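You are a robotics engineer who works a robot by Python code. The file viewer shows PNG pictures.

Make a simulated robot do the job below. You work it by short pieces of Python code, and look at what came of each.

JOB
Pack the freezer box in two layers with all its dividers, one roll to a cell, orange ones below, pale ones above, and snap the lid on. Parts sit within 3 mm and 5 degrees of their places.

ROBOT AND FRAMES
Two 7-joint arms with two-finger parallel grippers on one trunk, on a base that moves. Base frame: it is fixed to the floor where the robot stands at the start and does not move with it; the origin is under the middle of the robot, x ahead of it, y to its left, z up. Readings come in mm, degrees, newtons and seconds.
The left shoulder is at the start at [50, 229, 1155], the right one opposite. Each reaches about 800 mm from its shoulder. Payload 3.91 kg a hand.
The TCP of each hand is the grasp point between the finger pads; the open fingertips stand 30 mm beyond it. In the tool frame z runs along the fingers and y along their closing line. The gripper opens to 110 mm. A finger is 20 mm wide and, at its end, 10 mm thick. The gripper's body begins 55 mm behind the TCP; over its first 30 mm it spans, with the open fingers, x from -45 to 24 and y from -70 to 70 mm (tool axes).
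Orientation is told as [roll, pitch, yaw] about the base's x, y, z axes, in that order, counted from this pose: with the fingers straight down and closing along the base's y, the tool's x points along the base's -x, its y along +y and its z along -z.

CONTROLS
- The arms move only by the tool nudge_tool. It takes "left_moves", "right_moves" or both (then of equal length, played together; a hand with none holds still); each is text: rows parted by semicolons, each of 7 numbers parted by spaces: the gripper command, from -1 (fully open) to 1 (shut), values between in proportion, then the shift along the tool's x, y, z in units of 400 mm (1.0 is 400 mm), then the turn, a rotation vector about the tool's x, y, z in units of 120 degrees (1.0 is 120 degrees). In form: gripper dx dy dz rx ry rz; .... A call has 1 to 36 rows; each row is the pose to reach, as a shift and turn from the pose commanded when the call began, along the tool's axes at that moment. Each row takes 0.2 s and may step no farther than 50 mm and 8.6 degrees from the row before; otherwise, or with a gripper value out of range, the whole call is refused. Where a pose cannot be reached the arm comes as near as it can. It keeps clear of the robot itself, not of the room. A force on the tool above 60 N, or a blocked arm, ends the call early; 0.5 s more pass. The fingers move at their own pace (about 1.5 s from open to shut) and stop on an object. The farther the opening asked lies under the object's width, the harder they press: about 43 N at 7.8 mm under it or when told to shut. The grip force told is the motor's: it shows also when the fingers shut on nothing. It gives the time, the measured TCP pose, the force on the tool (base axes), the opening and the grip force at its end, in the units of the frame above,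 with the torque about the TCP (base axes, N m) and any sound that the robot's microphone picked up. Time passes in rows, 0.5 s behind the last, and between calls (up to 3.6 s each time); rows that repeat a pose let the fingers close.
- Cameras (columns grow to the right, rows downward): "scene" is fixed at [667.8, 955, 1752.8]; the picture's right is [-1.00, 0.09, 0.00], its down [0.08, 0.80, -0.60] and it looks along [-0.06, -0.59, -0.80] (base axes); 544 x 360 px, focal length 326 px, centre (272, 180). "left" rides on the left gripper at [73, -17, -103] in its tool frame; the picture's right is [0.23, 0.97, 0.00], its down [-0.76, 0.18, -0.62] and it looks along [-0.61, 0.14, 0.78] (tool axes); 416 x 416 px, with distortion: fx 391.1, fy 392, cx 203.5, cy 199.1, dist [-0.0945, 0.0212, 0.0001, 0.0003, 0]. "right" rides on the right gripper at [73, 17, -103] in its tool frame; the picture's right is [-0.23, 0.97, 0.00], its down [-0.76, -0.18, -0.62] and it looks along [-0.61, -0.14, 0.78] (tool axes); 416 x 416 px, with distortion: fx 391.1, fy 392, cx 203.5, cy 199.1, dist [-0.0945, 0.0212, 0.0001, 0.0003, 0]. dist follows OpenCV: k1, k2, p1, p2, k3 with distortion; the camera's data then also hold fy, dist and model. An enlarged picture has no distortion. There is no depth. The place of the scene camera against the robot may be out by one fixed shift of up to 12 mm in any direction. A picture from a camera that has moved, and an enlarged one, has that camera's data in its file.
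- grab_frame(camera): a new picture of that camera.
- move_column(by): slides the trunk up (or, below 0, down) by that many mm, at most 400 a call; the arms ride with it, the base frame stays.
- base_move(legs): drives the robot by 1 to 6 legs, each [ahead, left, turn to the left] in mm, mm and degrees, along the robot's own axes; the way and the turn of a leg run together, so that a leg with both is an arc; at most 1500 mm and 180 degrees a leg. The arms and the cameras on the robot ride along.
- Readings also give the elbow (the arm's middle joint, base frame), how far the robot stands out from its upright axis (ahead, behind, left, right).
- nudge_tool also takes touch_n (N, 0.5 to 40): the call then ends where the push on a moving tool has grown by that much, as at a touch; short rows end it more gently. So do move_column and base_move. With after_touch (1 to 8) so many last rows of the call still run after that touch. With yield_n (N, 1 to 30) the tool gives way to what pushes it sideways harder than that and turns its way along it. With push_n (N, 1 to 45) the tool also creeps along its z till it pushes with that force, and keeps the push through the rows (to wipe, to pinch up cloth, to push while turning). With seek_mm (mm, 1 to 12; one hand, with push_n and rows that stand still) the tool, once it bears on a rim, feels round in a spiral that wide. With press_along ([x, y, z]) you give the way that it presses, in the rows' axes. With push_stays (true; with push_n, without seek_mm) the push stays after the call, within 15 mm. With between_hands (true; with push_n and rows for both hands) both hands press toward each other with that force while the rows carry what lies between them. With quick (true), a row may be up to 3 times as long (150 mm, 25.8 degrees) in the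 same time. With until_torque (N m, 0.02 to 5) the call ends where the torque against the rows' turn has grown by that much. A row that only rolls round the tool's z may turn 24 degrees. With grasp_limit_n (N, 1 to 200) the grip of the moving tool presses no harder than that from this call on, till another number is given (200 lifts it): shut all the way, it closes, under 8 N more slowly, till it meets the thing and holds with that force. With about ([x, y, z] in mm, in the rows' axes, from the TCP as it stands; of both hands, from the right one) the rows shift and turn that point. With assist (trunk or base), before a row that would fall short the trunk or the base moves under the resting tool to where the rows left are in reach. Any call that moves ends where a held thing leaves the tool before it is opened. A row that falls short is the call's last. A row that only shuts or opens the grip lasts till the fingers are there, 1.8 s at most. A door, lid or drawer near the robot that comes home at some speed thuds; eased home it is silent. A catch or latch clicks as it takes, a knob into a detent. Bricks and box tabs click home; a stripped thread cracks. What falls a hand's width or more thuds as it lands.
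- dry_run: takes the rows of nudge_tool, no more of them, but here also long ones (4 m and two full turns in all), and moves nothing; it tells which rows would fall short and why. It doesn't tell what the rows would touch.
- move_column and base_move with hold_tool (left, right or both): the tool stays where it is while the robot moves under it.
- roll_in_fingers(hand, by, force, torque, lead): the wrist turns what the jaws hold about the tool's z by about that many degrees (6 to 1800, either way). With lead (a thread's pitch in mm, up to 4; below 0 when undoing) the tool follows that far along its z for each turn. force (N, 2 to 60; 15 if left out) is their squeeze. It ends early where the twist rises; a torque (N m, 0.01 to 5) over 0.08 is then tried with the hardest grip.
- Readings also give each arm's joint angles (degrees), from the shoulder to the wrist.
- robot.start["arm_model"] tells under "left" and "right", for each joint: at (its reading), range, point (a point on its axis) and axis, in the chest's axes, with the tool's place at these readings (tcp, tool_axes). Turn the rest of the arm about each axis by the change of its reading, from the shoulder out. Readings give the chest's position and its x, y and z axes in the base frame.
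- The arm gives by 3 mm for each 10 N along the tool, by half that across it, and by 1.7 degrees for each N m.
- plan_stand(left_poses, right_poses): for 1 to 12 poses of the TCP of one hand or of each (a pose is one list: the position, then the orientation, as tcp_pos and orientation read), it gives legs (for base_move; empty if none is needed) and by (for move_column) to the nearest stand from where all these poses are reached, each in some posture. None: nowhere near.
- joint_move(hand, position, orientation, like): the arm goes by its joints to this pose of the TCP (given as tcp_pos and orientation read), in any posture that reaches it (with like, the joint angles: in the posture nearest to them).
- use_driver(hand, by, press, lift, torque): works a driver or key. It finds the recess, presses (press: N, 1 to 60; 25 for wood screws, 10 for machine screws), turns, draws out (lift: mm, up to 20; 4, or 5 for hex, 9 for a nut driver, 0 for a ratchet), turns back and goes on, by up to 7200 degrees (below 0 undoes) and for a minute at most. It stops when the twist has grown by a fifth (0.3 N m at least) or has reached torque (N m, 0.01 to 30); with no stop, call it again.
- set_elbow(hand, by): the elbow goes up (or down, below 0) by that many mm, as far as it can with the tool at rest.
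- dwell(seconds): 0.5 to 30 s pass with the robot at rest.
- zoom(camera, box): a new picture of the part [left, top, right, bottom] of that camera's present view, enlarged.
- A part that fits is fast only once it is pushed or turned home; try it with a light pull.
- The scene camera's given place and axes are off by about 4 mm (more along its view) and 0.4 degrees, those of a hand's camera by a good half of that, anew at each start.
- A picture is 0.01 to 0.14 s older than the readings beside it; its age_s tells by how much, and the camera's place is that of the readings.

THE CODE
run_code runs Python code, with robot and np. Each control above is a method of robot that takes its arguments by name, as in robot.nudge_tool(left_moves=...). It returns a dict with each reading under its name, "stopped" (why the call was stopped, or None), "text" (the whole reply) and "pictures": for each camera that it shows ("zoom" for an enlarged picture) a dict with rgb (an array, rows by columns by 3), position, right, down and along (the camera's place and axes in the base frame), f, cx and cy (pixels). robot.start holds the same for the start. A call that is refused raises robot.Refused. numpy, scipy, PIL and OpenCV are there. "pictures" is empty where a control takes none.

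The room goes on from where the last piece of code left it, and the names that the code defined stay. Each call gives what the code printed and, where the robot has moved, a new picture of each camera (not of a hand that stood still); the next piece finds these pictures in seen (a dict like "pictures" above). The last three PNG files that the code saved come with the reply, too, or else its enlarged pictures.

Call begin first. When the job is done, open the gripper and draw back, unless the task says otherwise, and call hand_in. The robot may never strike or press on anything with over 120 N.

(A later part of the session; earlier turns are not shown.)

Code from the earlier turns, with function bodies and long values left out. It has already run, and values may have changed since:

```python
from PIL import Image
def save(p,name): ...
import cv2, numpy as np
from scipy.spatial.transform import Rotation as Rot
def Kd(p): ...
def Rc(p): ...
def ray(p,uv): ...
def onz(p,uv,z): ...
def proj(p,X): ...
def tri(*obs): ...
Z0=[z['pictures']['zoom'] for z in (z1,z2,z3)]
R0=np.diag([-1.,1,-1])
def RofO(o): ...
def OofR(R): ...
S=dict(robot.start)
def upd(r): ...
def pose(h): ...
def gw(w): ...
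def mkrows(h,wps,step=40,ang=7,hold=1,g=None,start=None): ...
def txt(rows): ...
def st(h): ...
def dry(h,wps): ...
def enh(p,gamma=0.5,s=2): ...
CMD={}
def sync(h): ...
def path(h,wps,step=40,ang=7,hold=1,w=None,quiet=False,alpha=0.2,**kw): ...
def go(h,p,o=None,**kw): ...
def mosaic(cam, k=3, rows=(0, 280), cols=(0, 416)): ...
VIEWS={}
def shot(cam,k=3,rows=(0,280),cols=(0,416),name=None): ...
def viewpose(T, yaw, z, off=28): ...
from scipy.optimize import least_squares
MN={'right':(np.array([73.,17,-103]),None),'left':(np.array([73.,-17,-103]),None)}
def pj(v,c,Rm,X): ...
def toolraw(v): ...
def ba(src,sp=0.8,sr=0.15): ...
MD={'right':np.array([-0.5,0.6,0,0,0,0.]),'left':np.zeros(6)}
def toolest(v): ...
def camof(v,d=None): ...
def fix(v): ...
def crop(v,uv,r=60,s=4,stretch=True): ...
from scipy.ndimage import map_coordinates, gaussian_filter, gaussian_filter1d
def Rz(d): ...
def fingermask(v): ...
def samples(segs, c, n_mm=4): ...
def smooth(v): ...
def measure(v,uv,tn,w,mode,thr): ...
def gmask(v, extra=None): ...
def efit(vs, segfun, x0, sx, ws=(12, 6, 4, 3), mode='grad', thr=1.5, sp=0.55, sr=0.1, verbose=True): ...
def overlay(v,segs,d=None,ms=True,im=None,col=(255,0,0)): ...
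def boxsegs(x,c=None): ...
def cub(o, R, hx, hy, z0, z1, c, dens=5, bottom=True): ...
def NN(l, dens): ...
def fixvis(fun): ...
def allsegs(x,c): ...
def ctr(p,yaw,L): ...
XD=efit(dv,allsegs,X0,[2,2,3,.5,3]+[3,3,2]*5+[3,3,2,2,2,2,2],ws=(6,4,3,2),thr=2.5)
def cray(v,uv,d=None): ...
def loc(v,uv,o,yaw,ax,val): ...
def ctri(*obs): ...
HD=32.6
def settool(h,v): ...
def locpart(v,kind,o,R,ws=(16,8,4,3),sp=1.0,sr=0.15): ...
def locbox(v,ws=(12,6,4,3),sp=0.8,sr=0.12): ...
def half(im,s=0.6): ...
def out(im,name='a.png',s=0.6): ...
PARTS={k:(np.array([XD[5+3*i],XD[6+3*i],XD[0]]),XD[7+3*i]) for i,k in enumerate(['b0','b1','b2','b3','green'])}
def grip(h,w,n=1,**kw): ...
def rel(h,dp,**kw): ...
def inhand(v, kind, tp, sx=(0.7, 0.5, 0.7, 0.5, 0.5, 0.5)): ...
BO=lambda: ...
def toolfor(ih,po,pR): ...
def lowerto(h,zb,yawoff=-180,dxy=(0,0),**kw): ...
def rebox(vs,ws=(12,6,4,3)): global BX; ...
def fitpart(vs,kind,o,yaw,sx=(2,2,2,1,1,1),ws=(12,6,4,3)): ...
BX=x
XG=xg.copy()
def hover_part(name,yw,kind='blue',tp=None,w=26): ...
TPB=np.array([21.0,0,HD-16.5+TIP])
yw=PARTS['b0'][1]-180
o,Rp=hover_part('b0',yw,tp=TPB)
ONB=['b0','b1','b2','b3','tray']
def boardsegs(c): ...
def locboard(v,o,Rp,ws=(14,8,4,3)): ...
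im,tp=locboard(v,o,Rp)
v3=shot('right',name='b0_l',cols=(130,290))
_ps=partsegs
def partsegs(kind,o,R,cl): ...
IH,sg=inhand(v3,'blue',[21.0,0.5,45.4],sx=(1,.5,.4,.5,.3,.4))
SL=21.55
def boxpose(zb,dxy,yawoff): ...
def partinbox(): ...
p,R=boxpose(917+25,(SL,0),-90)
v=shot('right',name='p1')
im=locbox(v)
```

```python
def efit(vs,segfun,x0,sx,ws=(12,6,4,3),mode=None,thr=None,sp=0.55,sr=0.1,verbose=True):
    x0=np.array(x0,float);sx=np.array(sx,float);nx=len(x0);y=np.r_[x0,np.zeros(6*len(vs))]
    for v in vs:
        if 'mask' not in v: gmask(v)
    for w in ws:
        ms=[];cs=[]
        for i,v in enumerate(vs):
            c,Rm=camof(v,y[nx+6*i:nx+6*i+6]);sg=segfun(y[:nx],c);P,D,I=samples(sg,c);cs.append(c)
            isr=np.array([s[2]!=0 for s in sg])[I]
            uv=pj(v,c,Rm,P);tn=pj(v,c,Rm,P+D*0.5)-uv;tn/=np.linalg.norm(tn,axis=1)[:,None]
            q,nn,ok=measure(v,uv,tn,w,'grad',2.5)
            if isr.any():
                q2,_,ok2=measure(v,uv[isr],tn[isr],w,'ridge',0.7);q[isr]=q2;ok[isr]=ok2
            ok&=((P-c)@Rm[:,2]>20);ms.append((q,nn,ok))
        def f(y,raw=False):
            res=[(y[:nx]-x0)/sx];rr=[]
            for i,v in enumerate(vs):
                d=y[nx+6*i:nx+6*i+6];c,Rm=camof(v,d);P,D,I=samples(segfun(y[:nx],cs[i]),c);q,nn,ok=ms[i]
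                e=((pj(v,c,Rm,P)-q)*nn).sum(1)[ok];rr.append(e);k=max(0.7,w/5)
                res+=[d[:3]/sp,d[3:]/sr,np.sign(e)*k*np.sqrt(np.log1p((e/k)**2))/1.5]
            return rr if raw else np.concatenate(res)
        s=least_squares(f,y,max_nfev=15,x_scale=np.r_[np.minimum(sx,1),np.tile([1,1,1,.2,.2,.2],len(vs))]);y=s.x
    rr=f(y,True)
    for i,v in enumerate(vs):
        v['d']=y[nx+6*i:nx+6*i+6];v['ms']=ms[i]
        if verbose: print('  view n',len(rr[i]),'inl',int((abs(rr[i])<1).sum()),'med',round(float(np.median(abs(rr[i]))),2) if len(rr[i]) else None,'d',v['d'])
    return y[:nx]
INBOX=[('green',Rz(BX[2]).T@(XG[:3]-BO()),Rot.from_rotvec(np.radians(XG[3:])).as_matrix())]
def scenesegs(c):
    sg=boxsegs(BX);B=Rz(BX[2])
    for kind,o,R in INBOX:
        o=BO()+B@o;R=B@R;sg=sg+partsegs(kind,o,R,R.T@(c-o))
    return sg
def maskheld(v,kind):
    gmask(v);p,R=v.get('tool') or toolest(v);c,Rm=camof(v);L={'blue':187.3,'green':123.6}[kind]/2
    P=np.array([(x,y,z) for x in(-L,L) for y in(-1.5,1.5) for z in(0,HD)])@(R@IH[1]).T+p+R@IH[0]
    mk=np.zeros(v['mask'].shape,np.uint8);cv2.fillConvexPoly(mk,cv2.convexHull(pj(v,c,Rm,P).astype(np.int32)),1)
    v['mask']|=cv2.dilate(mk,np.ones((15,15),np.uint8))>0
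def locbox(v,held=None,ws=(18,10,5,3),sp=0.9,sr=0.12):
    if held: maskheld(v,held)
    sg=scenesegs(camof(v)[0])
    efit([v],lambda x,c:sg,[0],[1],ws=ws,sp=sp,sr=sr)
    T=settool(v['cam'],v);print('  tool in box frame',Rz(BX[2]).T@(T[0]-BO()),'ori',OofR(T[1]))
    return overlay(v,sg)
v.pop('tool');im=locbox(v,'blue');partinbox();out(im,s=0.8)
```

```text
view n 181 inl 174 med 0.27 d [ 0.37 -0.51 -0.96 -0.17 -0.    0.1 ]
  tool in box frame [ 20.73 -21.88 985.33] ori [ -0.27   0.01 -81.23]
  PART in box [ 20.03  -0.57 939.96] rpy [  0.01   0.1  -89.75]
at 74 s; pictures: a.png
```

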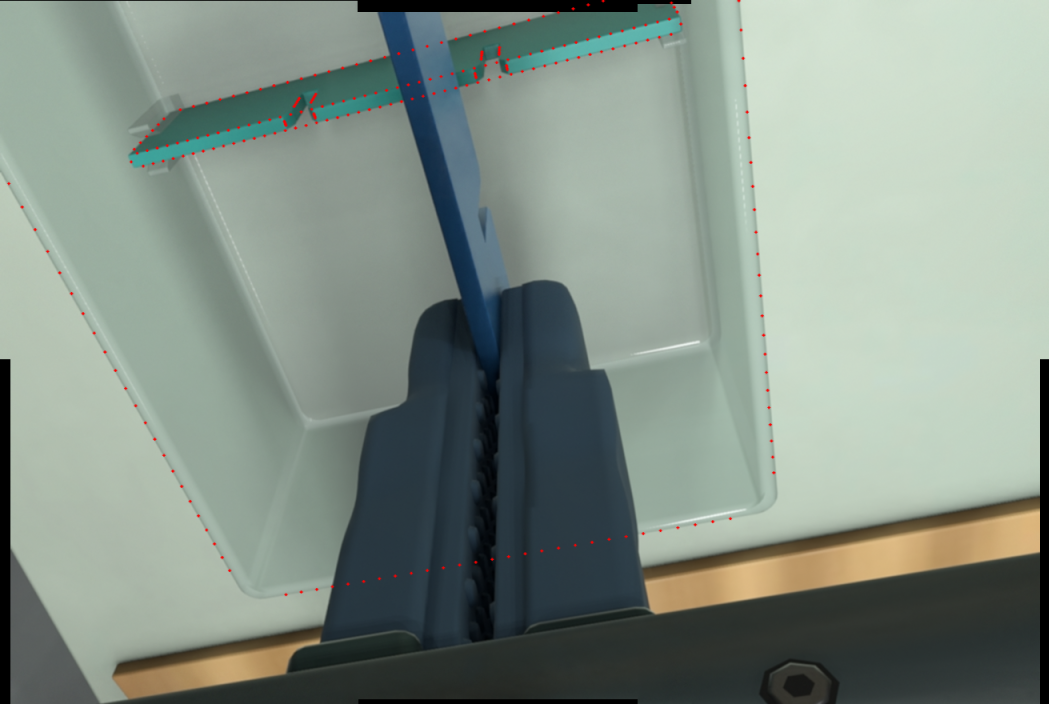

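```python
def partto(zb,dxy,**kw):
    # translate only, so that the held part's origin comes to this place in the box
    p,R=CMD['right'];cur=p+R@IH[0];tg=BO()+Rz(BX[2])@np.array([dxy[0],dxy[1],0])+[0,0,zb]
    return go('right',p+tg-cur,R,alpha=0,**kw)
partto(925,(21.45,0.2),step=8,hold=0)
partto(905,(21.45,0.2),step=4,hold=0,touch_n=4)
if not S['stopped']: partto(882,(21.45,0.2),step=6,hold=2,touch_n=4)
v=shot('right',name='p2');im=locbox(v,'blue');partinbox();out(im,s=0.6)
```

```text
[75.0] right pos [676.6 205.3 970.9] ori [ -0.3   0.2 -81.3] F [-1.  -0.8 -0.2] T [ 0.01  0.01 -0.01] w 1.8 gf 43.4 stop: None
   err [-1.3  -1.61  0.54] [ 0.18  0.05 -0.07] elbow [661.8, -95.2, 1125.3] chestz 1199.5
[76.4] right pos [675.5 206.4 952.1] ori [ -0.3   0.2 -81.3] F [ 0.3  0.5 -0.1] T [0.   0.02 0.01] w 1.8 gf 42.8 stop: None
   err [-2.4  -0.51  1.74] [ 0.18  0.05 -0.07] elbow [663.3, -94.1, 1122.9] chestz 1199.5
[77.9] right pos [676.5 204.3 928.4] ori [ -0.3   0.2 -81.3] F [ 0.4  0.  -0.2] T [0.02 0.01 0.01] w 1.8 gf 42.8 stop: None
   err [-1.4  -2.61  1.04] [ 0.18  0.05 -0.07] elbow [659.3, -95.0, 1114.2] chestz 1199.5
  view n 174 inl 168 med 0.28 d [ 0.54  0.08 -0.83 -0.18 -0.03  0.06]
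  tool in box frame [ 21.43 -22.08 927.8 ] ori [ -0.32   0.02 -81.23]
  PART in box [ 20.69  -0.75 882.44] rpy [ -0.04   0.12 -89.75]
at 78 s; pictures: scene, right, a.png
```

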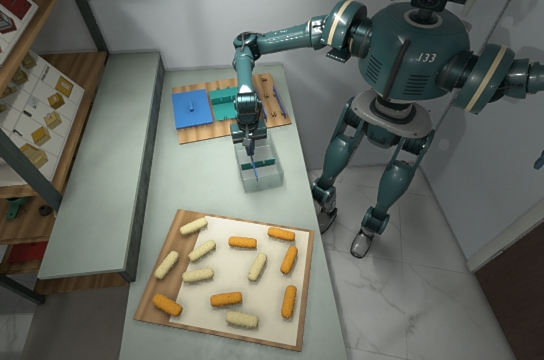

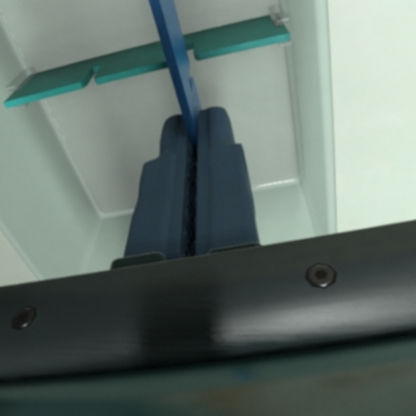

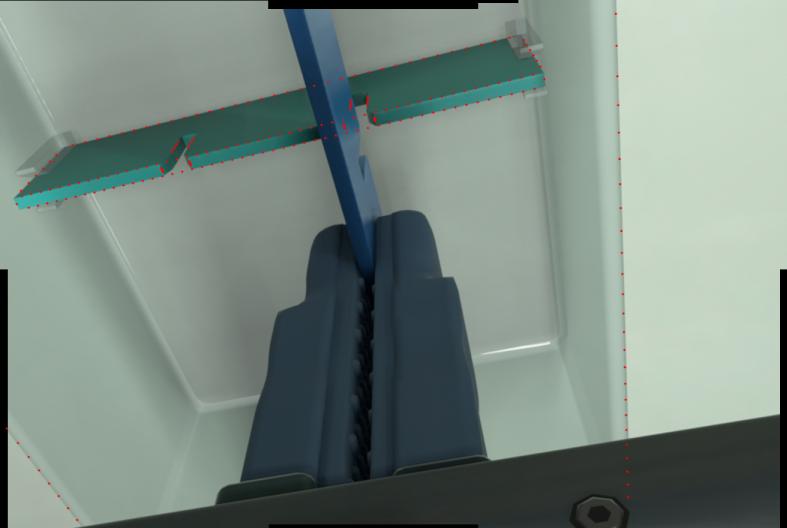

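```python
partto(879,(21.5,0.4),step=1.5,hold=0)
partto(858,(21.7,0.6),step=2,hold=0,touch_n=5)
if not S['stopped']: partto(838,(21.9,0.9),step=1.5,hold=2,touch_n=6)
v=shot('right',name='p3');im=locbox(v,'blue');partinbox();out(im,s=0.6)
```

```text
[78.9] right pos [677.5 206.5 926.1] ori [ -0.3   0.2 -81.3] F [ 0.3 -0.6 -0.4] T [0.   0.03 0.02] w 1.8 gf 42.9 stop: None
   err [-0.46 -0.61  1.74] [ 0.18  0.   -0.07] elbow [659.9, -94.7, 1110.1] chestz 1199.5
[81.4] right pos [677.7 206.2 904.3] ori [ -0.5   0.2 -81.1] F [-3.2 -0.3  1.2] T [0.02 0.11 0.01] w 1.8 gf 43.1 stop: None
   err [-0.43 -1.14  0.94] [0.15 0.2  0.13] elbow [657.1, -92.9, 1102.7] chestz 1199.5
[84.6] right pos [675.6 206.4 888.8] ori [ -0.5  -0.1 -81.2] F [-0.7 -3.5  0.8] T [-0.02 -0.01  0.01] w 1.8 gf 43.3 stop: stopped in row 14 (right hand): the force on the tool changed by as much as was asked; the commanded pose now lies on the row's line, as far along as the tool got
   err [-2.68 -1.27  5.44] [-0.15  0.16  0.03] elbow [658.2, -91.9, 1097.4] chestz 1199.5
  view n 126 inl 117 med 0.36 d [ 0.42  1.05 -0.2  -0.25  0.07  0.08]
  tool in box frame [ 22.32 -19.69 888.27] ori [ -0.57  -0.34 -81.19]
  PART in box [ 21.38   1.35 842.78] rpy [ -0.28  -0.24 -89.71]
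at 85 s; pictures: scene, right, a.png
```

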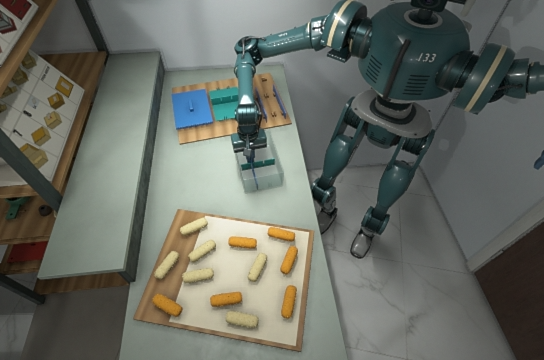

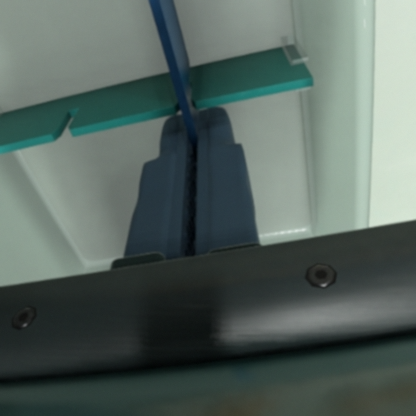

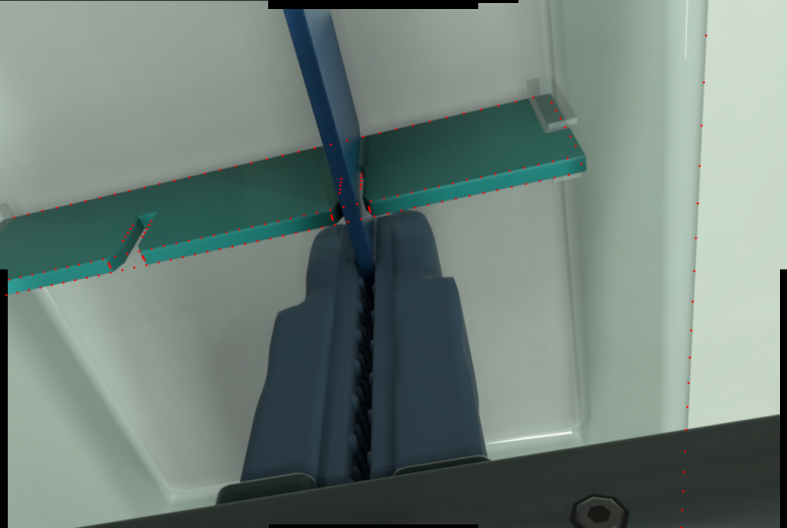

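```python
grip('right',16,n=3)
rel('right',(0,0,40),step=12,hold=0);rel('right',(0,0,70),hold=0)
ONB.remove('b0')
INBOX.append(('blue',np.array([21.5,0.4,843.0]),Rz(90)))
def pick_blue(name,close=True):
    global IH,o,Rp,yw,tp
    yw=PARTS[name][1]-180;o=PARTS[name][0];Rp=Rz(yw)
    go('right',o+Rp@(TPB+[0,0,80]),(0,0,yw),w=24,hold=1,ang=8,quiet=True)
    go('right',o+Rp@(TPB+[0,0,32]),(0,0,yw),step=15,hold=2,quiet=True)
    v=shot('right',name=name+'_h');im,tp=locboard(v,o,Rp)
    go('right',o+Rp@(TPB+[0,0,24]),None,step=4,hold=0,quiet=True,alpha=0)
    go('right',o+Rp@TPB,None,step=8,hold=2,touch_n=4,alpha=0)
    v=shot('right',name=name+'_g');im,tp=locboard(v,o,Rp);out(im)
    print(S['right_joint angles'])
pick_blue('b1')
```

```text
[85.6] right pos [677.5 208.9 889. ] ori [ -0.5  -0.1 -81.2] F [ 0.4  0.8 -0.2] T [ 0.01 -0.02  0.  ] w 16.1 gf 0.2 stop: None
[86.8] right pos [677.9 210.9 930.4] ori [ -0.4   0.  -81.4] F [-1.   0.4 -0.1] T [-0.01  0.   -0.02] w 16.1 gf 0.1 stop: None
   err [0.04 2.55 2.13] [ 0.36 -0.11 -0.21] elbow [659.3, -89.7, 1110.4] chestz 1199.5
[87.6] right pos [ 677.6  208.1 1002. ] ori [ -0.4   0.  -81.4] F [ 0.1 -0.2  0.5] T [-0.03  0.01 -0.01] w 16.1 gf 0.1 stop: None
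   err [-0.27 -0.76  3.3 ] [ 0.29 -0.09 -0.17] elbow [667.0, -86.7, 1128.9] chestz 1199.5
  view n 313 inl 267 med 0.28 d [ 0.1  -0.64 -0.48 -0.07  0.05  0.01]
  tool in part frame [20.3  -0.53 74.27] ori [ -0.07   0.19 -80.17]
[93.4] right pos [ 664.8 -135.5  888.3] ori [  0.1   0.2 -80.1] F [0.4 0.6 0. ] T [0.01 0.   0.  ] w 23.7 gf 0.0 stop: None
   err [-0.78 -1.55 -1.97] [ 0.04 -0.16  0.07] elbow [515.0, -285.5, 1290.7] chestz 1199.1
  view n 229 inl 198 med 0.29 d [ 1.31 -0.82 -0.93 -0.06  0.11  0.06]
  tool in part frame [22.61  0.39 41.13] ori [ -0.09   0.15 -80.12]
[48.1, 120.3, -93.4, 120.5, -91.7, 45.0, -49.5]
at 93 s; pictures: scene, right, a.png
```

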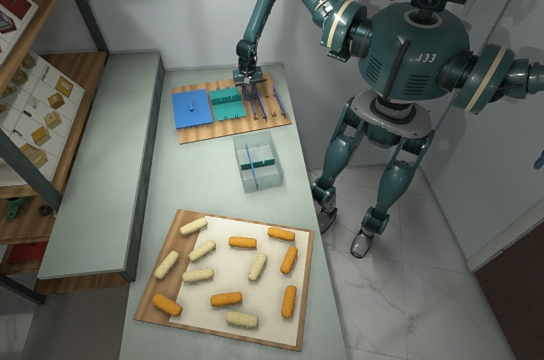

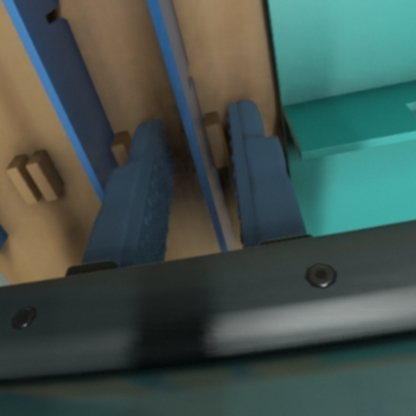

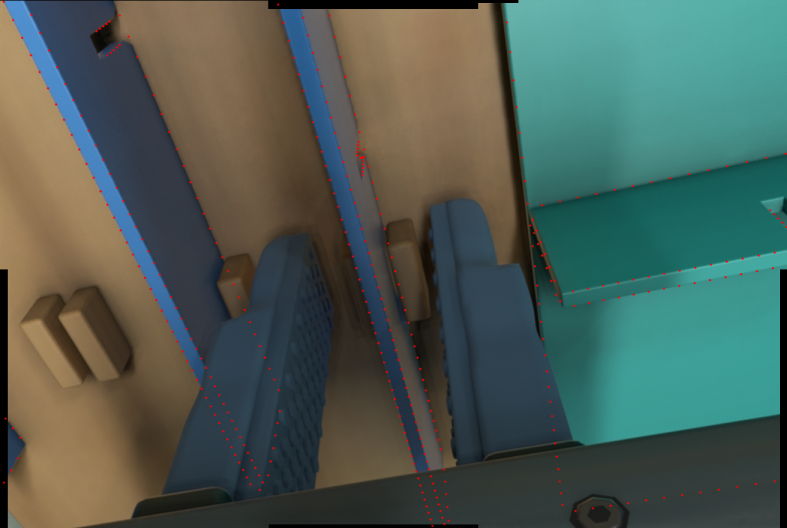

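```python
rel('right',(0,0,2.0),step=2,hold=2,alpha=0)
v=shot('right',name='b1_g2');im,tp=locboard(v,o,Rp)
def lift_blue(name):
    global IH
    grip('right',0,n=4)
    rel('right',(0,0,18),step=6,touch_n=8);
    assert not S['stopped']
    rel('right',(0,0,85),step=25,hold=2)
    v3=shot('right',name=name+'_l',cols=(130,290));IH,sg=inhand(v3,'blue',[tp[0],0.55,tp[2]],sx=(.5,.3,.4,.4,.25,.3));out(overlay(v3,sg),s=0.6)
    ONB.remove(name)
lift_blue('b1')
```

```text
[94.1] right pos [ 667.6 -135.6  892.1] ori [  0.    0.2 -80.1] F [-0.2  0.4 -0.1] T [-0.02  0.01  0.05] w 23.7 gf 0.1 stop: None
   err [ 1.36 -0.13  2.29] [ 0.06 -0.08  0.02] elbow [513.0, -289.8, 1291.5] chestz 1199.1
  view n 246 inl 211 med 0.31 d [-0.15 -0.42 -0.89 -0.1   0.04  0.  ]
  tool in part frame [22.99  1.64 44.39] ori [ -0.08   0.13 -80.15]
[95.9] right pos [ 667.3 -135.8  892. ] ori [  0.1   0.2 -80.1] F [-2.2 -1.   0. ] T [0.05 0.15 0.05] w 2.1 gf 43.0 stop: None
[97.2] right pos [ 667.1 -135.   910.1] ori [  0.3   0.1 -80.2] F [-0.1  0.6 -0.1] T [-0.02  0.   -0.03] w 2.1 gf 42.4 stop: None
   err [-0.44  0.62  1.04] [ 0.03 -0.38 -0.05] elbow [503.2, -290.2, 1295.3] chestz 1199.3
[98.4] right pos [ 664.8 -135.7  996. ] ori [  0.3   0.1 -80.2] F [-0.4  0.1 -0.2] T [-0.06 -0.01  0.01] w 2.1 gf 42.5 stop: None
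   err [-2.65 -0.2   1.73] [ 0.03 -0.31 -0.04] elbow [455.1, -301.0, 1324.4] chestz 1200.2
  view n 52 inl 38 med 0.27 d [-0. -0.  0. -0.  0. -0.]
  in hand: tcp in part [23.32  0.47 44.53] rot [0.13 0.08 0.01]
at 98 s; pictures: scene, right, a.png
```

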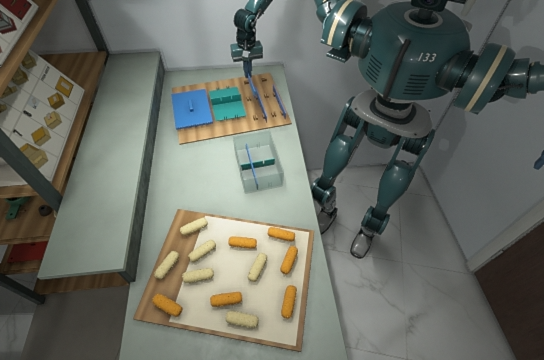

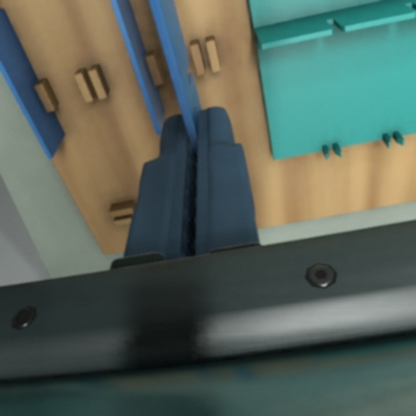

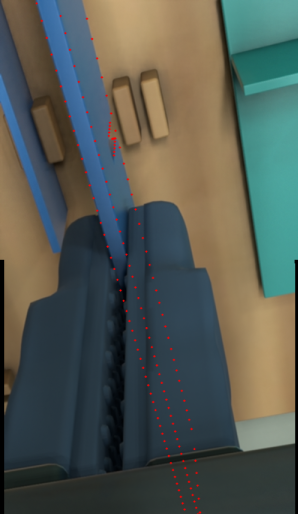

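```python
def blue_over(x,zfloor,name):
    global IH
    p,R=boxpose(917+55,(x,0),-90)
    go('right',p,R,hold=0,quiet=True)
    p,R=boxpose(917+25,(x,0),-90);go('right',p,R,step=10,hold=2,quiet=True)
    v=shot('right',name=name+'1');im=locbox(v,'blue');partinbox()
    gmask(v);IH,sg=inhand(v,'blue',-IH[1].T@IH[0],sx=(.4,.3,.3,.3,.2,.3));partinbox()
    partto(924,(x,0.2),step=8,hold=0,quiet=True)
    partto(max(905,zfloor+39),(x,0.3),step=4,hold=0 if zfloor<860 else 2,touch_n=4)
    if not S['stopped'] and zfloor<860: partto(zfloor+39,(x,0.4),step=6,hold=2,touch_n=4)
    v=shot('right',name=name+'2');im=locbox(v,'blue');partinbox();out(im,s=0.6)
blue_over(-21.6,843,'q')
```

```text
view n 198 inl 170 med 0.5 d [-0.62 -0.3   1.25 -0.06 -0.02  0.09]
  tool in box frame [-22.44 -21.94 987.79] ori [  0.12  -0.2  -81.27]
  PART in box [-22.73   1.28 943.2 ] rpy [  0.25  -0.13 -89.98]
  view n 52 inl 47 med 0.31 d [ 0. -0. -0. -0.  0.  0.]
  in hand: tcp in part [23.4   0.49 44.51] rot [ 0.16  0.05 -0.03]
  PART in box [-22.7    1.34 943.21] rpy [  0.28  -0.15 -90.02]
[104.5] right pos [636.3 198.  948.1] ori [  0.1  -0.2 -81.4] F [ 0.2  0.8 -0.4] T [ 0.02 -0.01  0.03] w 2.1 gf 42.7 stop: None
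   err [ 1.1  -0.47 -1.47] [ 0.    0.02 -0.13] elbow [656.5, -100.5, 1107.7] chestz 1197.7
[106.0] right pos [634.9 197.1 925.4] ori [  0.1  -0.2 -81.4] F [ 0.1 -0.3 -0.2] T [-0.01  0.01  0.04] w 2.1 gf 42.9 stop: None
   err [-0.28 -1.47 -1.17] [ 0.    0.02 -0.13] elbow [657.3, -98.3, 1100.5] chestz 1197.7
  view n 212 inl 172 med 0.45 d [ 0.08  0.06 -1.74 -0.08  0.04  0.16]
  tool in box frame [-21.41 -23.06 924.06] ori [  0.11  -0.28 -81.18]
  PART in box [-21.71   0.16 879.46] rpy [  0.27  -0.23 -89.94]
at 106 s; pictures: scene, right, a.png
```

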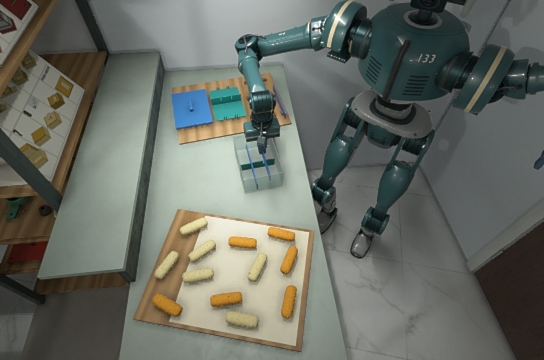

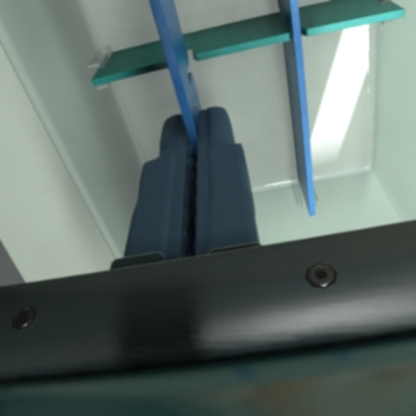

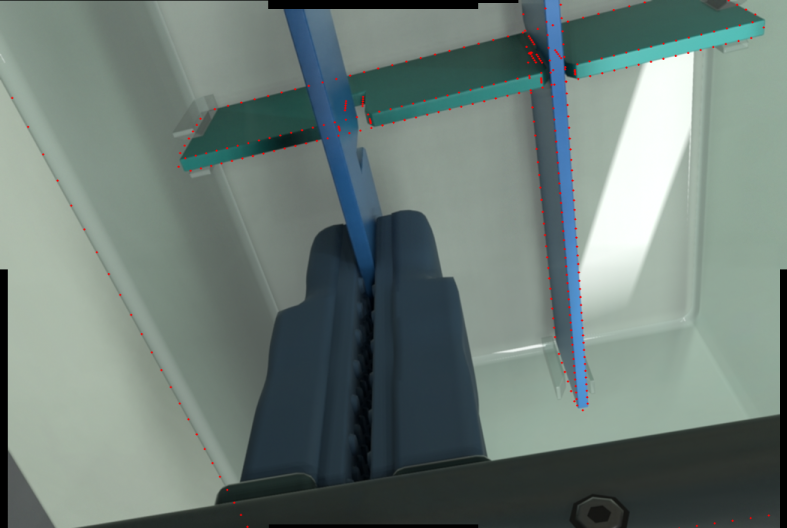

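```python
partto(858,(-21.7,0.3),step=2,hold=0,touch_n=5)
if not S['stopped']: partto(838,(-21.7,0.4),step=1.5,hold=2,touch_n=6)
v=shot('right',name='q3');im=locbox(v,'blue');po,e=partinbox()
if po[2]<844.5:
    grip('right',16,n=3)
    rel('right',(0,0,40),step=12,hold=0,quiet=True);rel('right',(0,0,40),hold=0,quiet=True)
    INBOX.append(('blue',np.array([-21.6,0.4,843.0]),Rz(90)))
    go('right',viewpose((650,222,865),-171,1040),(0,0,-171),w=110,hold=4)
    v=shot('right',name='q4');x=rebox([v]);BX=x;settool('right',v)
    for i,(k,oo,RR) in enumerate(INBOX):
        yy=BX[2]+(90 if k=='blue' else 0)
        xg,fun=fitpart([v],k,BO()+Rz(BX[2])@oo,yy,sx=(1.5,1.5,1.5,.5,.5,.5),ws=(6,4,3));oo=Rz(BX[2]).T@(xg[:3]-BO());print(k,oo,xg[3:])
        INBOX[i]=(k,oo,Rz(yy-BX[2])@Rot.from_rotvec(np.radians(xg[3:])).as_matrix())
    out(v['rgb'],s=0.8)
else: out(im)
```

```text
[108.5] right pos [635.  198.8 905.5] ori [ -0.1  -0.1 -81.2] F [-2.9  0.3  1.1] T [-0.04  0.1   0.02] w 2.1 gf 43.0 stop: None
   err [-0.13  0.28  2.89] [ 0.15  0.24 -0.02] elbow [652.8, -101.3, 1092.1] chestz 1197.7
[111.6] right pos [635.5 198.8 889.1] ori [  0.2   0.  -81.2] F [-0.1  0.   0.3] T [0.06 0.04 0.03] w 2.1 gf 43.1 stop: stopped in row 13 (right hand): the force on the tool changed by as much as was asked; the commanded pose now lies on the row's line, as far along as the tool got
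   err [0.39 0.18 6.49] [ 0.3  -0.05 -0.02] elbow [652.8, -99.3, 1090.5] chestz 1197.7
  view n 192 inl 149 med 0.41 d [-0.26  0.   -0.19 -0.25  0.03  0.06]
  tool in box frame [-21.39 -21.71 888.53] ori [  0.05  -0.23 -81.14]
  PART in box [-21.75   1.55 843.95] rpy [  0.21  -0.18 -89.89]
[112.6] right pos [635.9 198.8 889.1] ori [  0.2   0.  -81.2] F [0.1 0.2 0.1] T [ 0.05  0.01 -0.02] w 16.0 gf 0.0 stop: None
[118.0] right pos [ 726.2  233.4 1040.2] ori [   0.    -0.2 -171.3] F [ 0.8 -0.5 -0.4] T [-0.01  0.01  0.01] w 109.6 gf 0.1 stop: None
   err [ 2.31 -0.3   0.2 ] [-0.03  0.2  -0.3 ] elbow [673.0, -52.7, 1152.2] chestz 1199.0
  view n 117 inl 111 med 0.07 d [-0.01 -0.01 -0.3   0.02  0.03  0.  ]
box [653.19 224.64   8.72 915.03  65.26  97.66   1.93] moved [ 0.38  0.21 -0.01  0.09]
  view n 165 inl 143 med 0.18 d [-0. -0.  0.  0.  0. -0.]
green [  0.68   0.49 843.07] [-0.09  0.17  0.09]
  view n 219 inl 198 med 0.11 d [-0. -0. -0. -0.  0.  0.]
blue [ 22.28   0.67 843.7 ] [ 0.05 -0.22 -0.07]
  view n 215 inl 213 med 0.06 d [-0. -0. -0. -0.  0.  0.]
blue [-20.78   0.78 843.75] [ 0.03 -0.02  0.02]
at 118 s; pictures: scene, right, a.png
```

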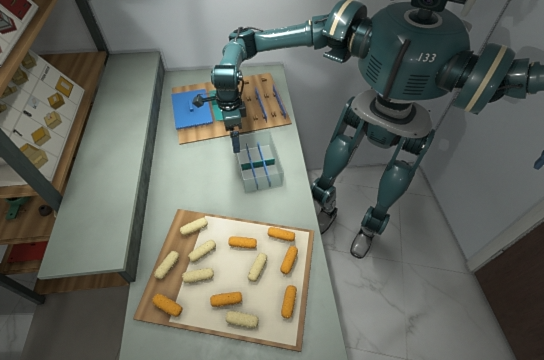

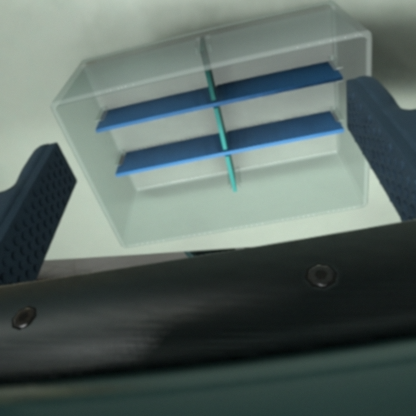

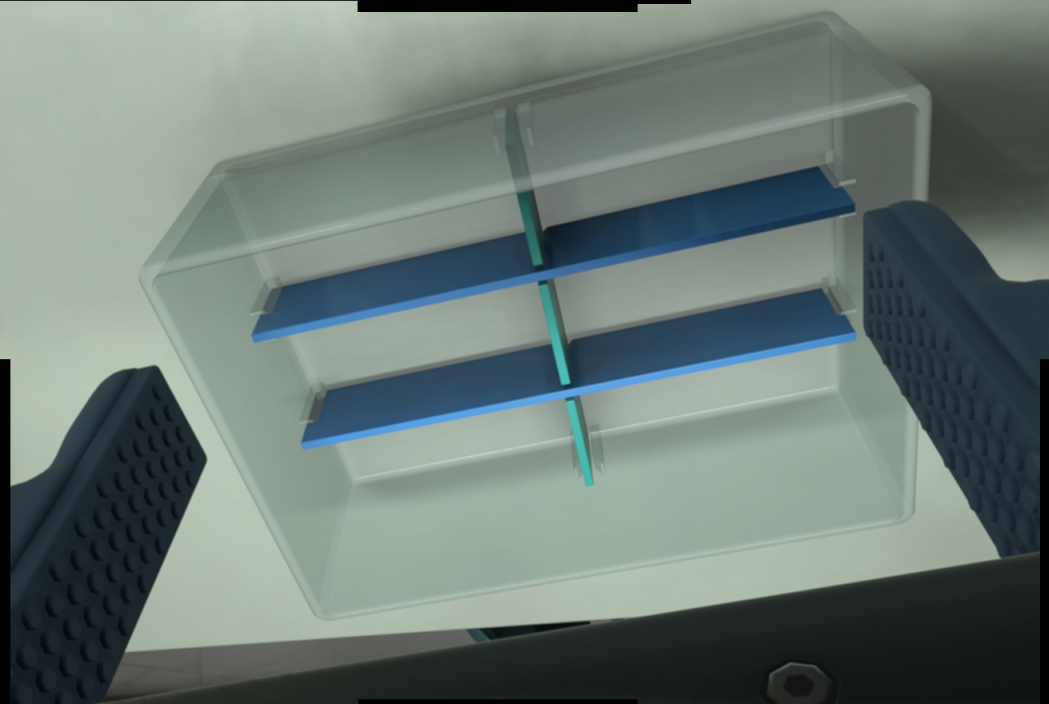

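```python
z=robot.zoom(camera='scene',box=[140,205,315,335])['pictures']['zoom'];save(z,'a.png');ZR=z
hsv=cv2.cvtColor(Z0[2]['rgb'],cv2.COLOR_RGB2HSV)
ends={'o1':((365,81),(425,91)),'o2':((279,102),(341,105)),'o3':((422,113),(402,171)),'o4':((417,197),(406,268)),'o5':((240,231),(310,223)),'o6':((116,223),(178,257)),
'p1':((175,81),(234,57)),'p2':((194,138),(250,103)),'p3':((123,181),(167,124)),'p4':((180,181),(247,169)),'p5':((356,128),(330,189)),'p6':((274,267),(346,276))}
ROLL={}
for k,(a,b) in ends.items():
    A,B=onz(Z0[2],a,859),onz(Z0[2],b,859);d=B-A
    ROLL[k]=((A+B)/2,np.degrees(np.arctan2(d[1],d[0]))%180);print(k,(A+B)/2,round(ROLL[k][1]),round(np.linalg.norm(d),1))
print(onz(Z0[1],(152,73),917),onz(Z0[1],(378,234),917),BO()+Rz(BX[2])@[66.5,-99,0],BO()+Rz(BX[2])@[-66.5,99,0])
print(robot.plan_stand(right_poses=[[*ROLL['o6'][0][:2],880,0,0,-30],[*ROLL['p3'][0][:2],880,0,0,-130],[690,180,900,0,0,-81],[610,180,900,0,0,-81],[*ROLL['p6'][0][:2],880,0,0,-10]])['text'])
```

```text
o1 [596.63 500.98 859.  ] 164 84.6
o2 [715.32 516.54 859.  ] 172 85.3
o3 [582.68 583.77 859.  ] 65 86.0
o4 [597.99 699.47 859.  ] 74 86.5
o5 [764.59 678.4  859.  ] 1 85.9
o6 [920.59 679.05 859.  ] 149 92.3
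p1 [861.19 449.16 859.  ] 21 86.9
p2 [833.81 530.12 859.  ] 31 85.7
p3 [932.73 565.49 859.  ] 56 89.0
p4 [842.52 605.24 859.  ] 5 85.5
p5 [675.02 597.8  859.  ] 64 88.6
p6 [724.07 734.22 859.  ] 168 86.6
[727.96 131.04 917.  ] [569.19 307.63 917.  ] [733.92 136.86   0.  ] [572.45 312.41   0.  ]
legs: [[300.0, 225.0, 0.0], [0.0, 0.0, 30.0]]
by: -100.0
at 118 s; pictures: scene, a.png
```

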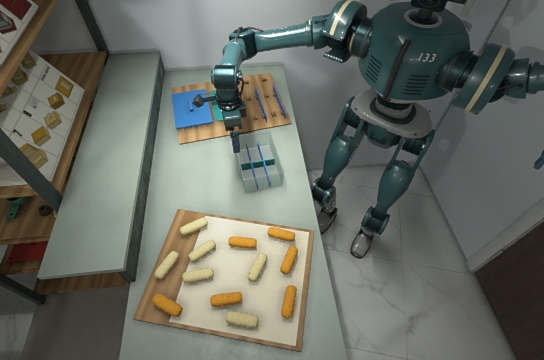

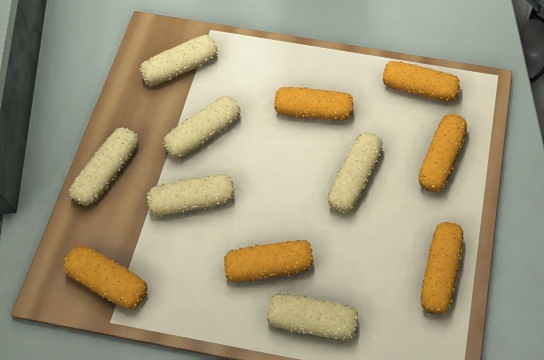

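```python
def drive(dx,dy,dh=0):
    hd=np.radians(S['robot x, y, heading'][2])
    a=dx*np.cos(hd)+dy*np.sin(hd);l=-dx*np.sin(hd)+dy*np.cos(hd)
    legs=[[float(a),float(l),0.]]+([[0,0,float(dh)]] if dh else [])
    r=upd(robot.base_move(legs=legs));sync('left');sync('right')
    print('base',S['robot x, y, heading'],'stop',S['stopped']);st('right');return r
go('right',(640,150,1050),(0,0,-81))
drive(0,250);drive(0,250)
v=shot('right',name='r0');out(v['rgb'],s=0.8)
```

```text
[121.2] right pos [ 638.7  150.3 1047.1] ori [  0.    0.1 -80.4] F [-0.1 -0.5 -0.3] T [ 0.04 -0.01  0.  ] w 109.6 gf 0.1 stop: None
   err [-1.3  0.3 -2.9] [0.1  0.02 0.6 ] elbow [655.4, -142.9, 1167.2] chestz 1199.0
base [161.0, 333.9, 49.6] stop None
[123.4] right pos [ 638.4  401.9 1048.4] ori [  0.2   0.1 -81. ] F [ 0.  -0.9  0.5] T [-0.02  0.   -0.02] w 109.6 gf 0.2 stop: None
base [160.2, 581.7, 50.0] stop None
[125.8] right pos [ 637.6  647.4 1048.2] ori [  0.2   0.1 -81. ] F [0.3 0.  1.2] T [-0.03 -0.01  0.02] w 109.6 gf 0.1 stop: None
at 126 s; pictures: scene, right, left, a.png
```

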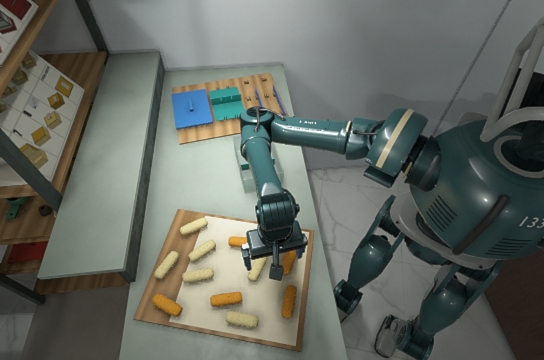

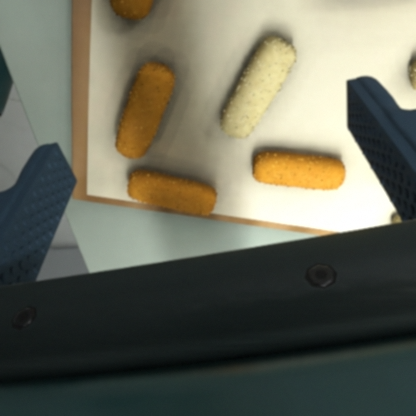

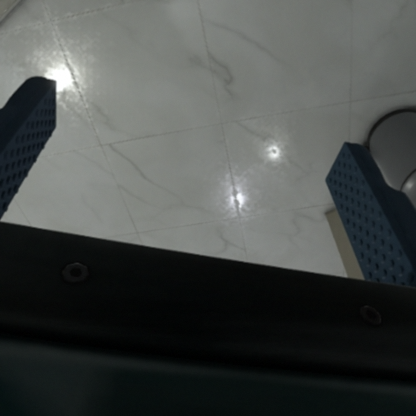

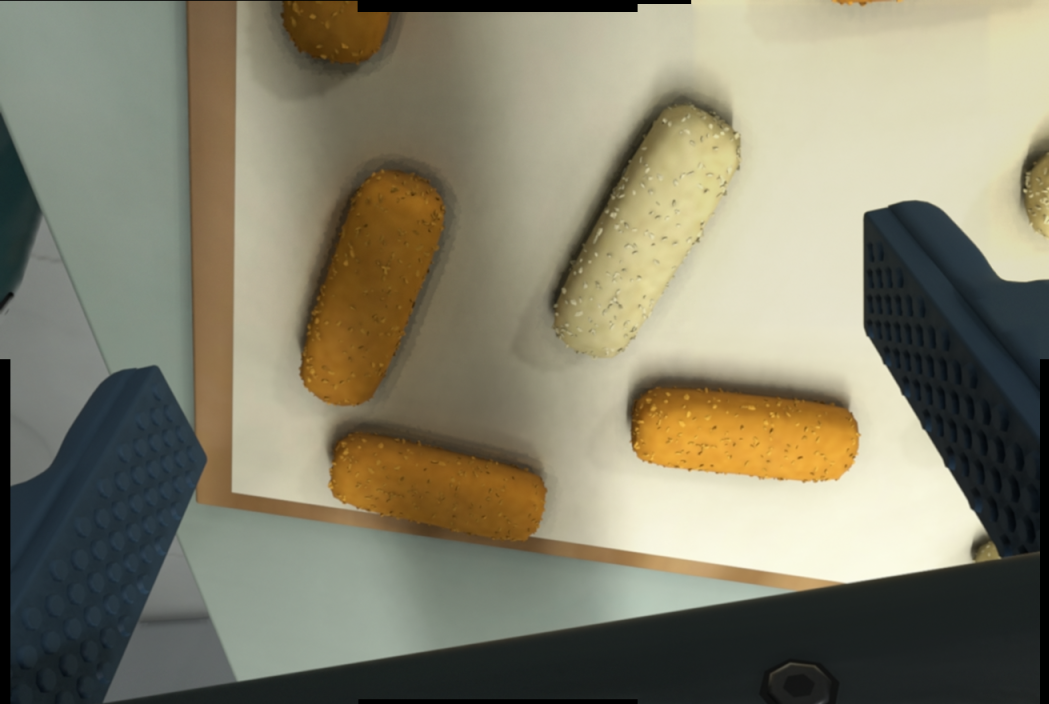

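```python
Lp=seen['left'];print([onz(Lp,uv,z) for uv in [(370,140),(328,212)] for z in (0,500)],S['left_tcp_pos'])
go('right',viewpose((650,570,860),-171,1030,30),(0,0,-171),hold=2)
v=shot('right',name='r1');out(v['rgb'],s=0.8);print(S['right_joint angles'])
```

```text
[array([-239.61, 2040.98,    0.  ]), array([-149.29, 1674.6 ,  500.  ]), array([  19.45, 2333.48,    0.  ]), array([  14.23, 1859.23,  500.  ])] [39.6, 1113.0, 1252.6]
[128.9] right pos [ 734.8  583.2 1029. ] ori [  -0.1   -0.2 -170.7] F [ 0.4 -0.1  0. ] T [-0.02  0.    0.01] w 109.6 gf 0.0 stop: None
   err [ 1.23 -0.04 -1.  ] [0.07 0.21 0.3 ] elbow [627.8, 300.0, 1189.0] chestz 1199.2
[59.8, 85.1, -54.4, 109.0, -90.3, 96.1, 63.7]
at 129 s; pictures: scene, right, a.png
```

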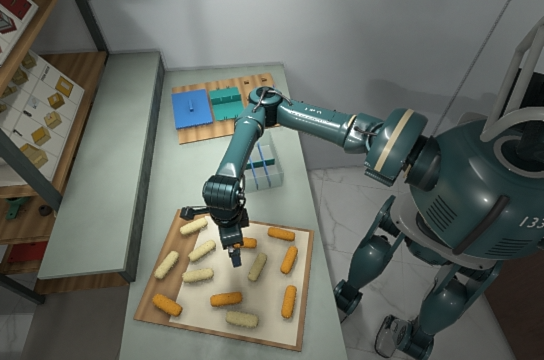

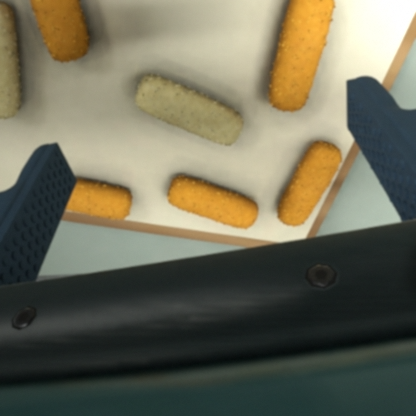

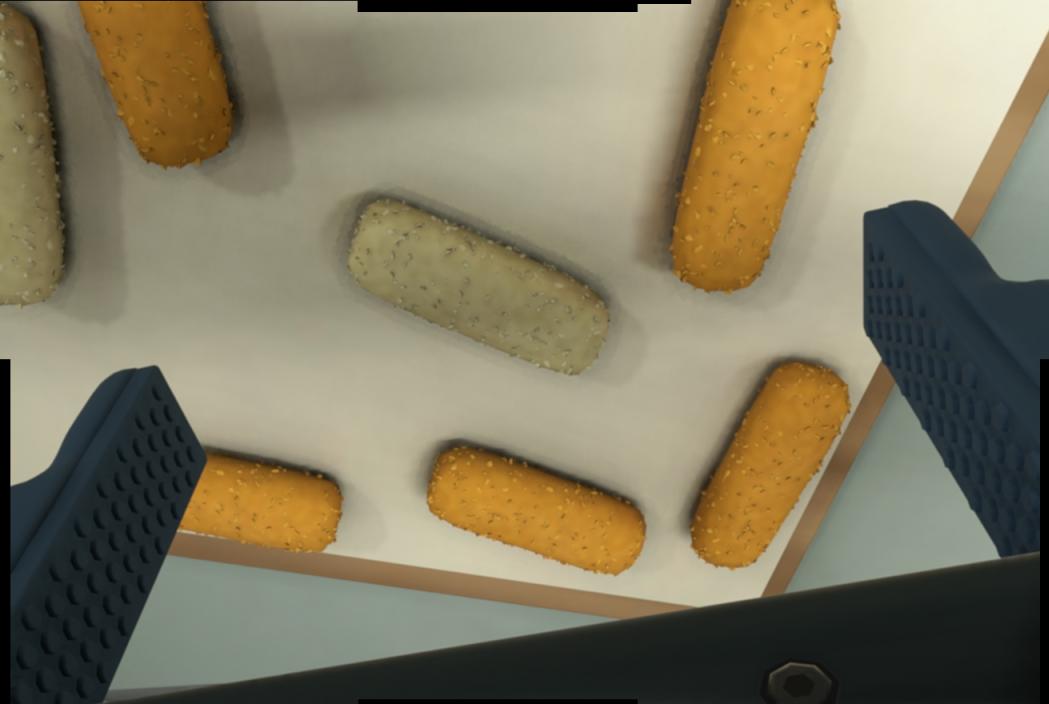

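```python
def rollpts(x):
    cx,cy,cz,yaw,L,W,H,rf,n=x
    th=np.linspace(0,2*np.pi,48,endpoint=False);ph=np.linspace(0,np.pi/2,6)
    cs=np.sign(np.cos(th))*abs(np.cos(th))**(2/n);sn=np.sign(np.sin(th))*abs(np.sin(th))**(2/n)
    P=[]
    for s in(-1,1):
        for a in ph:
            sh=rf*(1-np.cos(a))
            P.append(np.c_[np.full(48,s*(L/2-rf+rf*np.sin(a))),(W/2-sh)*cs,(H/2-sh)*sn])
    return np.vstack(P)@Rz(yaw).T+[cx,cy,cz]
def rollseg(v,x,grow=40):
    if 'mask' not in v: gmask(v)
    c,Rm=camof(v);uv=pj(v,c,Rm,rollpts(x));H,W=v['rgb'].shape[:2]
    m0=np.zeros((H,W),np.uint8);cv2.fillConvexPoly(m0,cv2.convexHull(uv.astype(np.int32)),1)
    if m0.sum()<2000: return None
    roi=cv2.dilate(m0,cv2.getStructuringElement(cv2.MORPH_ELLIPSE,(2*grow+1,)*2))>0
    core=(cv2.erode(m0,np.ones((41,41),np.uint8))>0)&~v['mask']
    if core.sum()<300: return None
    ys,xs=np.where(roi);y0,y1,x0,x1=ys.min(),ys.max()+1,xs.min(),xs.max()+1
    g=gaussian_filter(v['rgb'][y0:y1,x0:x1].astype(np.float32),(1.2,1.2,0));s=g.sum(2)+10
    F=np.stack([(g[...,0]-g[...,2])/s*400+60,(g[...,1]-g[...,2])/s*600+60,np.log(s)*12+40],-1)
    gm=np.where(roi,np.where(m0>0,cv2.GC_PR_FGD,cv2.GC_PR_BGD),cv2.GC_BGD).astype(np.uint8);gm[core]=cv2.GC_FGD
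    gm=gm[y0:y1,x0:x1].copy();cv2.grabCut(np.clip(F,0,255).astype(np.uint8),gm,None,np.zeros((1,65)),np.zeros((1,65)),3,cv2.GC_INIT_WITH_MASK)
    m=np.zeros((H,W),np.uint8);m[y0:y1,x0:x1]=(gm==1)|(gm==3)
    m=cv2.morphologyEx(m,cv2.MORPH_OPEN,cv2.getStructuringElement(cv2.MORPH_ELLIPSE,(21,21)))
    cs=cv2.findContours(m,cv2.RETR_EXTERNAL,cv2.CHAIN_APPROX_NONE)[0]
    if not cs: return None
    C=max(cs,key=cv2.contourArea)[::4,0].astype(float)
    ok=(C[:,0]>20)&(C[:,0]<W-20)&(C[:,1]>22)&(C[:,1]<H-20)&~v['mask'][C[:,1].astype(int),C[:,0].astype(int)]
    return C[ok]
ANG=np.linspace(0,2*np.pi,180,endpoint=False);DIRS=np.c_[np.cos(ANG),np.sin(ANG)]
def sdist(v,x,C):
    c,Rm=camof(v);uv=pj(v,c,Rm,rollpts(x));h=cv2.convexHull(uv.astype(np.float32),returnPoints=False)[:,0];P=uv[h]
    E=np.roll(P,-1,0)-P;l=np.linalg.norm(E,axis=1);k=l>1e-6;N=np.c_[E[k,1],-E[k,0]]/l[k,None];P=P[k]
    if (N[0]@(P[0]-P.mean(0)))<0: N=-N
    return ((C@N.T)-(P*N).sum(1)).max(1)
def fitroll(vs,x0,sx,it=2):
    x0=np.array(x0,float);x=x0.copy()
    for i in range(it):
        Cs=[(v,rollseg(v,x,40 if i==0 else 22)) for v in vs];Cs=[(v,C) for v,C in Cs if C is not None and len(C)>10]
        f=lambda x:np.concatenate([(x-x0)/np.array(sx)]+[(lambda e:np.sign(e)*2*np.sqrt(np.log1p((e/2)**2))/4)(sdist(v,x,C)+0.5) for v,C in Cs])
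        x=least_squares(f,x,diff_step=None,x_scale=np.minimum(sx,1),max_nfev=25).x
    print('  roll',x,'med px',[round(float(np.median(abs(sdist(v,x,C)+.5))),1) for v,C in Cs],[len(C) for v,C in Cs])
    return x,Cs
def drawroll(im,v,x,C=None):
    c,Rm=camof(v);uv=pj(v,c,Rm,rollpts(x));cv2.polylines(im,[cv2.convexHull(uv.astype(np.int32))],True,(255,0,0),2)
    if C is not None:
        for u in C: cv2.circle(im,(int(u[0]),int(u[1])),1,(0,0,255),-1)
rv=[VIEWS['r0'],VIEWS['r1']];ims=[v['rgb'].copy() for v in rv];RX={}
for k in ['o1','o2','o3','p5']:
    c,y=ROLL[k];x,Cs=fitroll(rv,[c[0]+4,c[1]+5,860,y,84,30,28,8,2.2],[8,8,5,6,5,4,4,3,.5]);RX[k]=x
    for v,C in Cs: drawroll(ims[0 if v is rv[0] else 1],v,x,C)
out(np.vstack(ims),s=0.55)
print(ctri((rv[0],(232/.8,492/.8)),(rv[1],(728/.8,611/.8))))
```

```text
roll [599.61 500.75 858.42 159.62  84.81  30.43  28.86  10.98   2.09] med px [0.7, 1.1] [160, 143]
  roll [716.73 517.92 858.97 168.91  83.86  30.54  29.12  11.35   1.98] med px [0.5, 0.8] [167, 186]
  roll [585.66 584.06 857.93  62.37  85.03  30.5   30.06  12.15   2.01] med px [1.0, 0.6] [172, 159]
  roll [677.35 597.17 858.31  60.25  84.8   30.98  29.53  10.57   1.83] med px [1.0, 1.0] [183, 192]
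(array([518.7 , 504.61, 853.7 ]), array([3.66, 3.66]))
at 129 s; pictures: a.png
```

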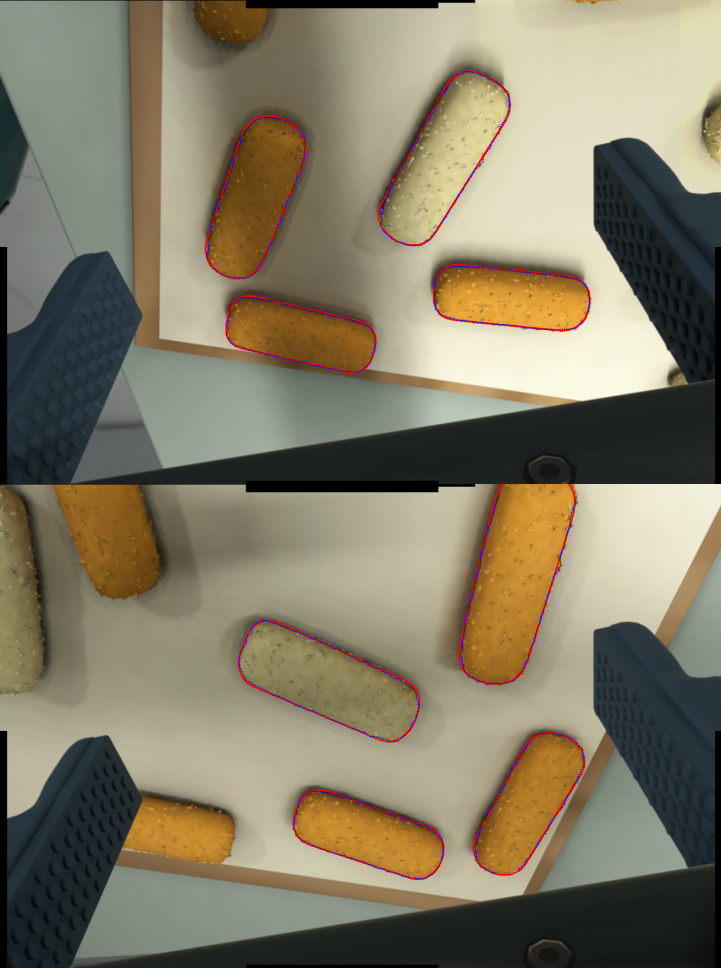

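```python
v=VIEWS['g3'];c=MN['right'][0]+MD['right'][:3];Rm=MN['right'][1]
for uv in [(790,340),(808,375),(818,440),(839,448),(860,560),(895,740),(610,372),(593,488),(547,505),(533,615),(505,720)]:
    w=Rm@np.array([(uv[0]-496-v['cx'])/v['f'],(uv[1]-v['cy'])/v['f'],1]);print(uv,c+w*(11-c[0])/w[0])
def cellR(s,tilt): return Rz(BX[2])@Rot.from_euler('y',-s*tilt,degrees=True).as_matrix()@Rz(-90)@R0
for s in(1,-1):
  for t in(1,-1):
    p=BO()+Rz(BX[2])@[s*31,t*48.6,910]
    dry('right',[((680,400,1020),(0,0,-81)),(p+[0,0,100],OofR(cellR(s,12))),(p,OofR(cellR(s,12)))])
```

```text
(790, 340) [11.   11.34 25.9 ]
(808, 375) [11.   12.96 16.25]
(818, 440) [11.   13.17  1.84]
(839, 448) [11.   15.16 -0.52]
(860, 560) [ 11.    15.52 -19.77]
(895, 740) [ 11.    16.02 -42.16]
(610, 372) [ 11.   -11.01  27.7 ]
(593, 488) [ 11.   -10.79   1.32]
(547, 505) [ 11.   -15.66  -0.22]
(533, 615) [ 11.   -14.71 -18.87]
(505, 720) [ 11.   -15.31 -32.6 ]
every row is in reach
every row is in reach
every row is in reach
every row is in reach
at 129 s; pictures: scene
```

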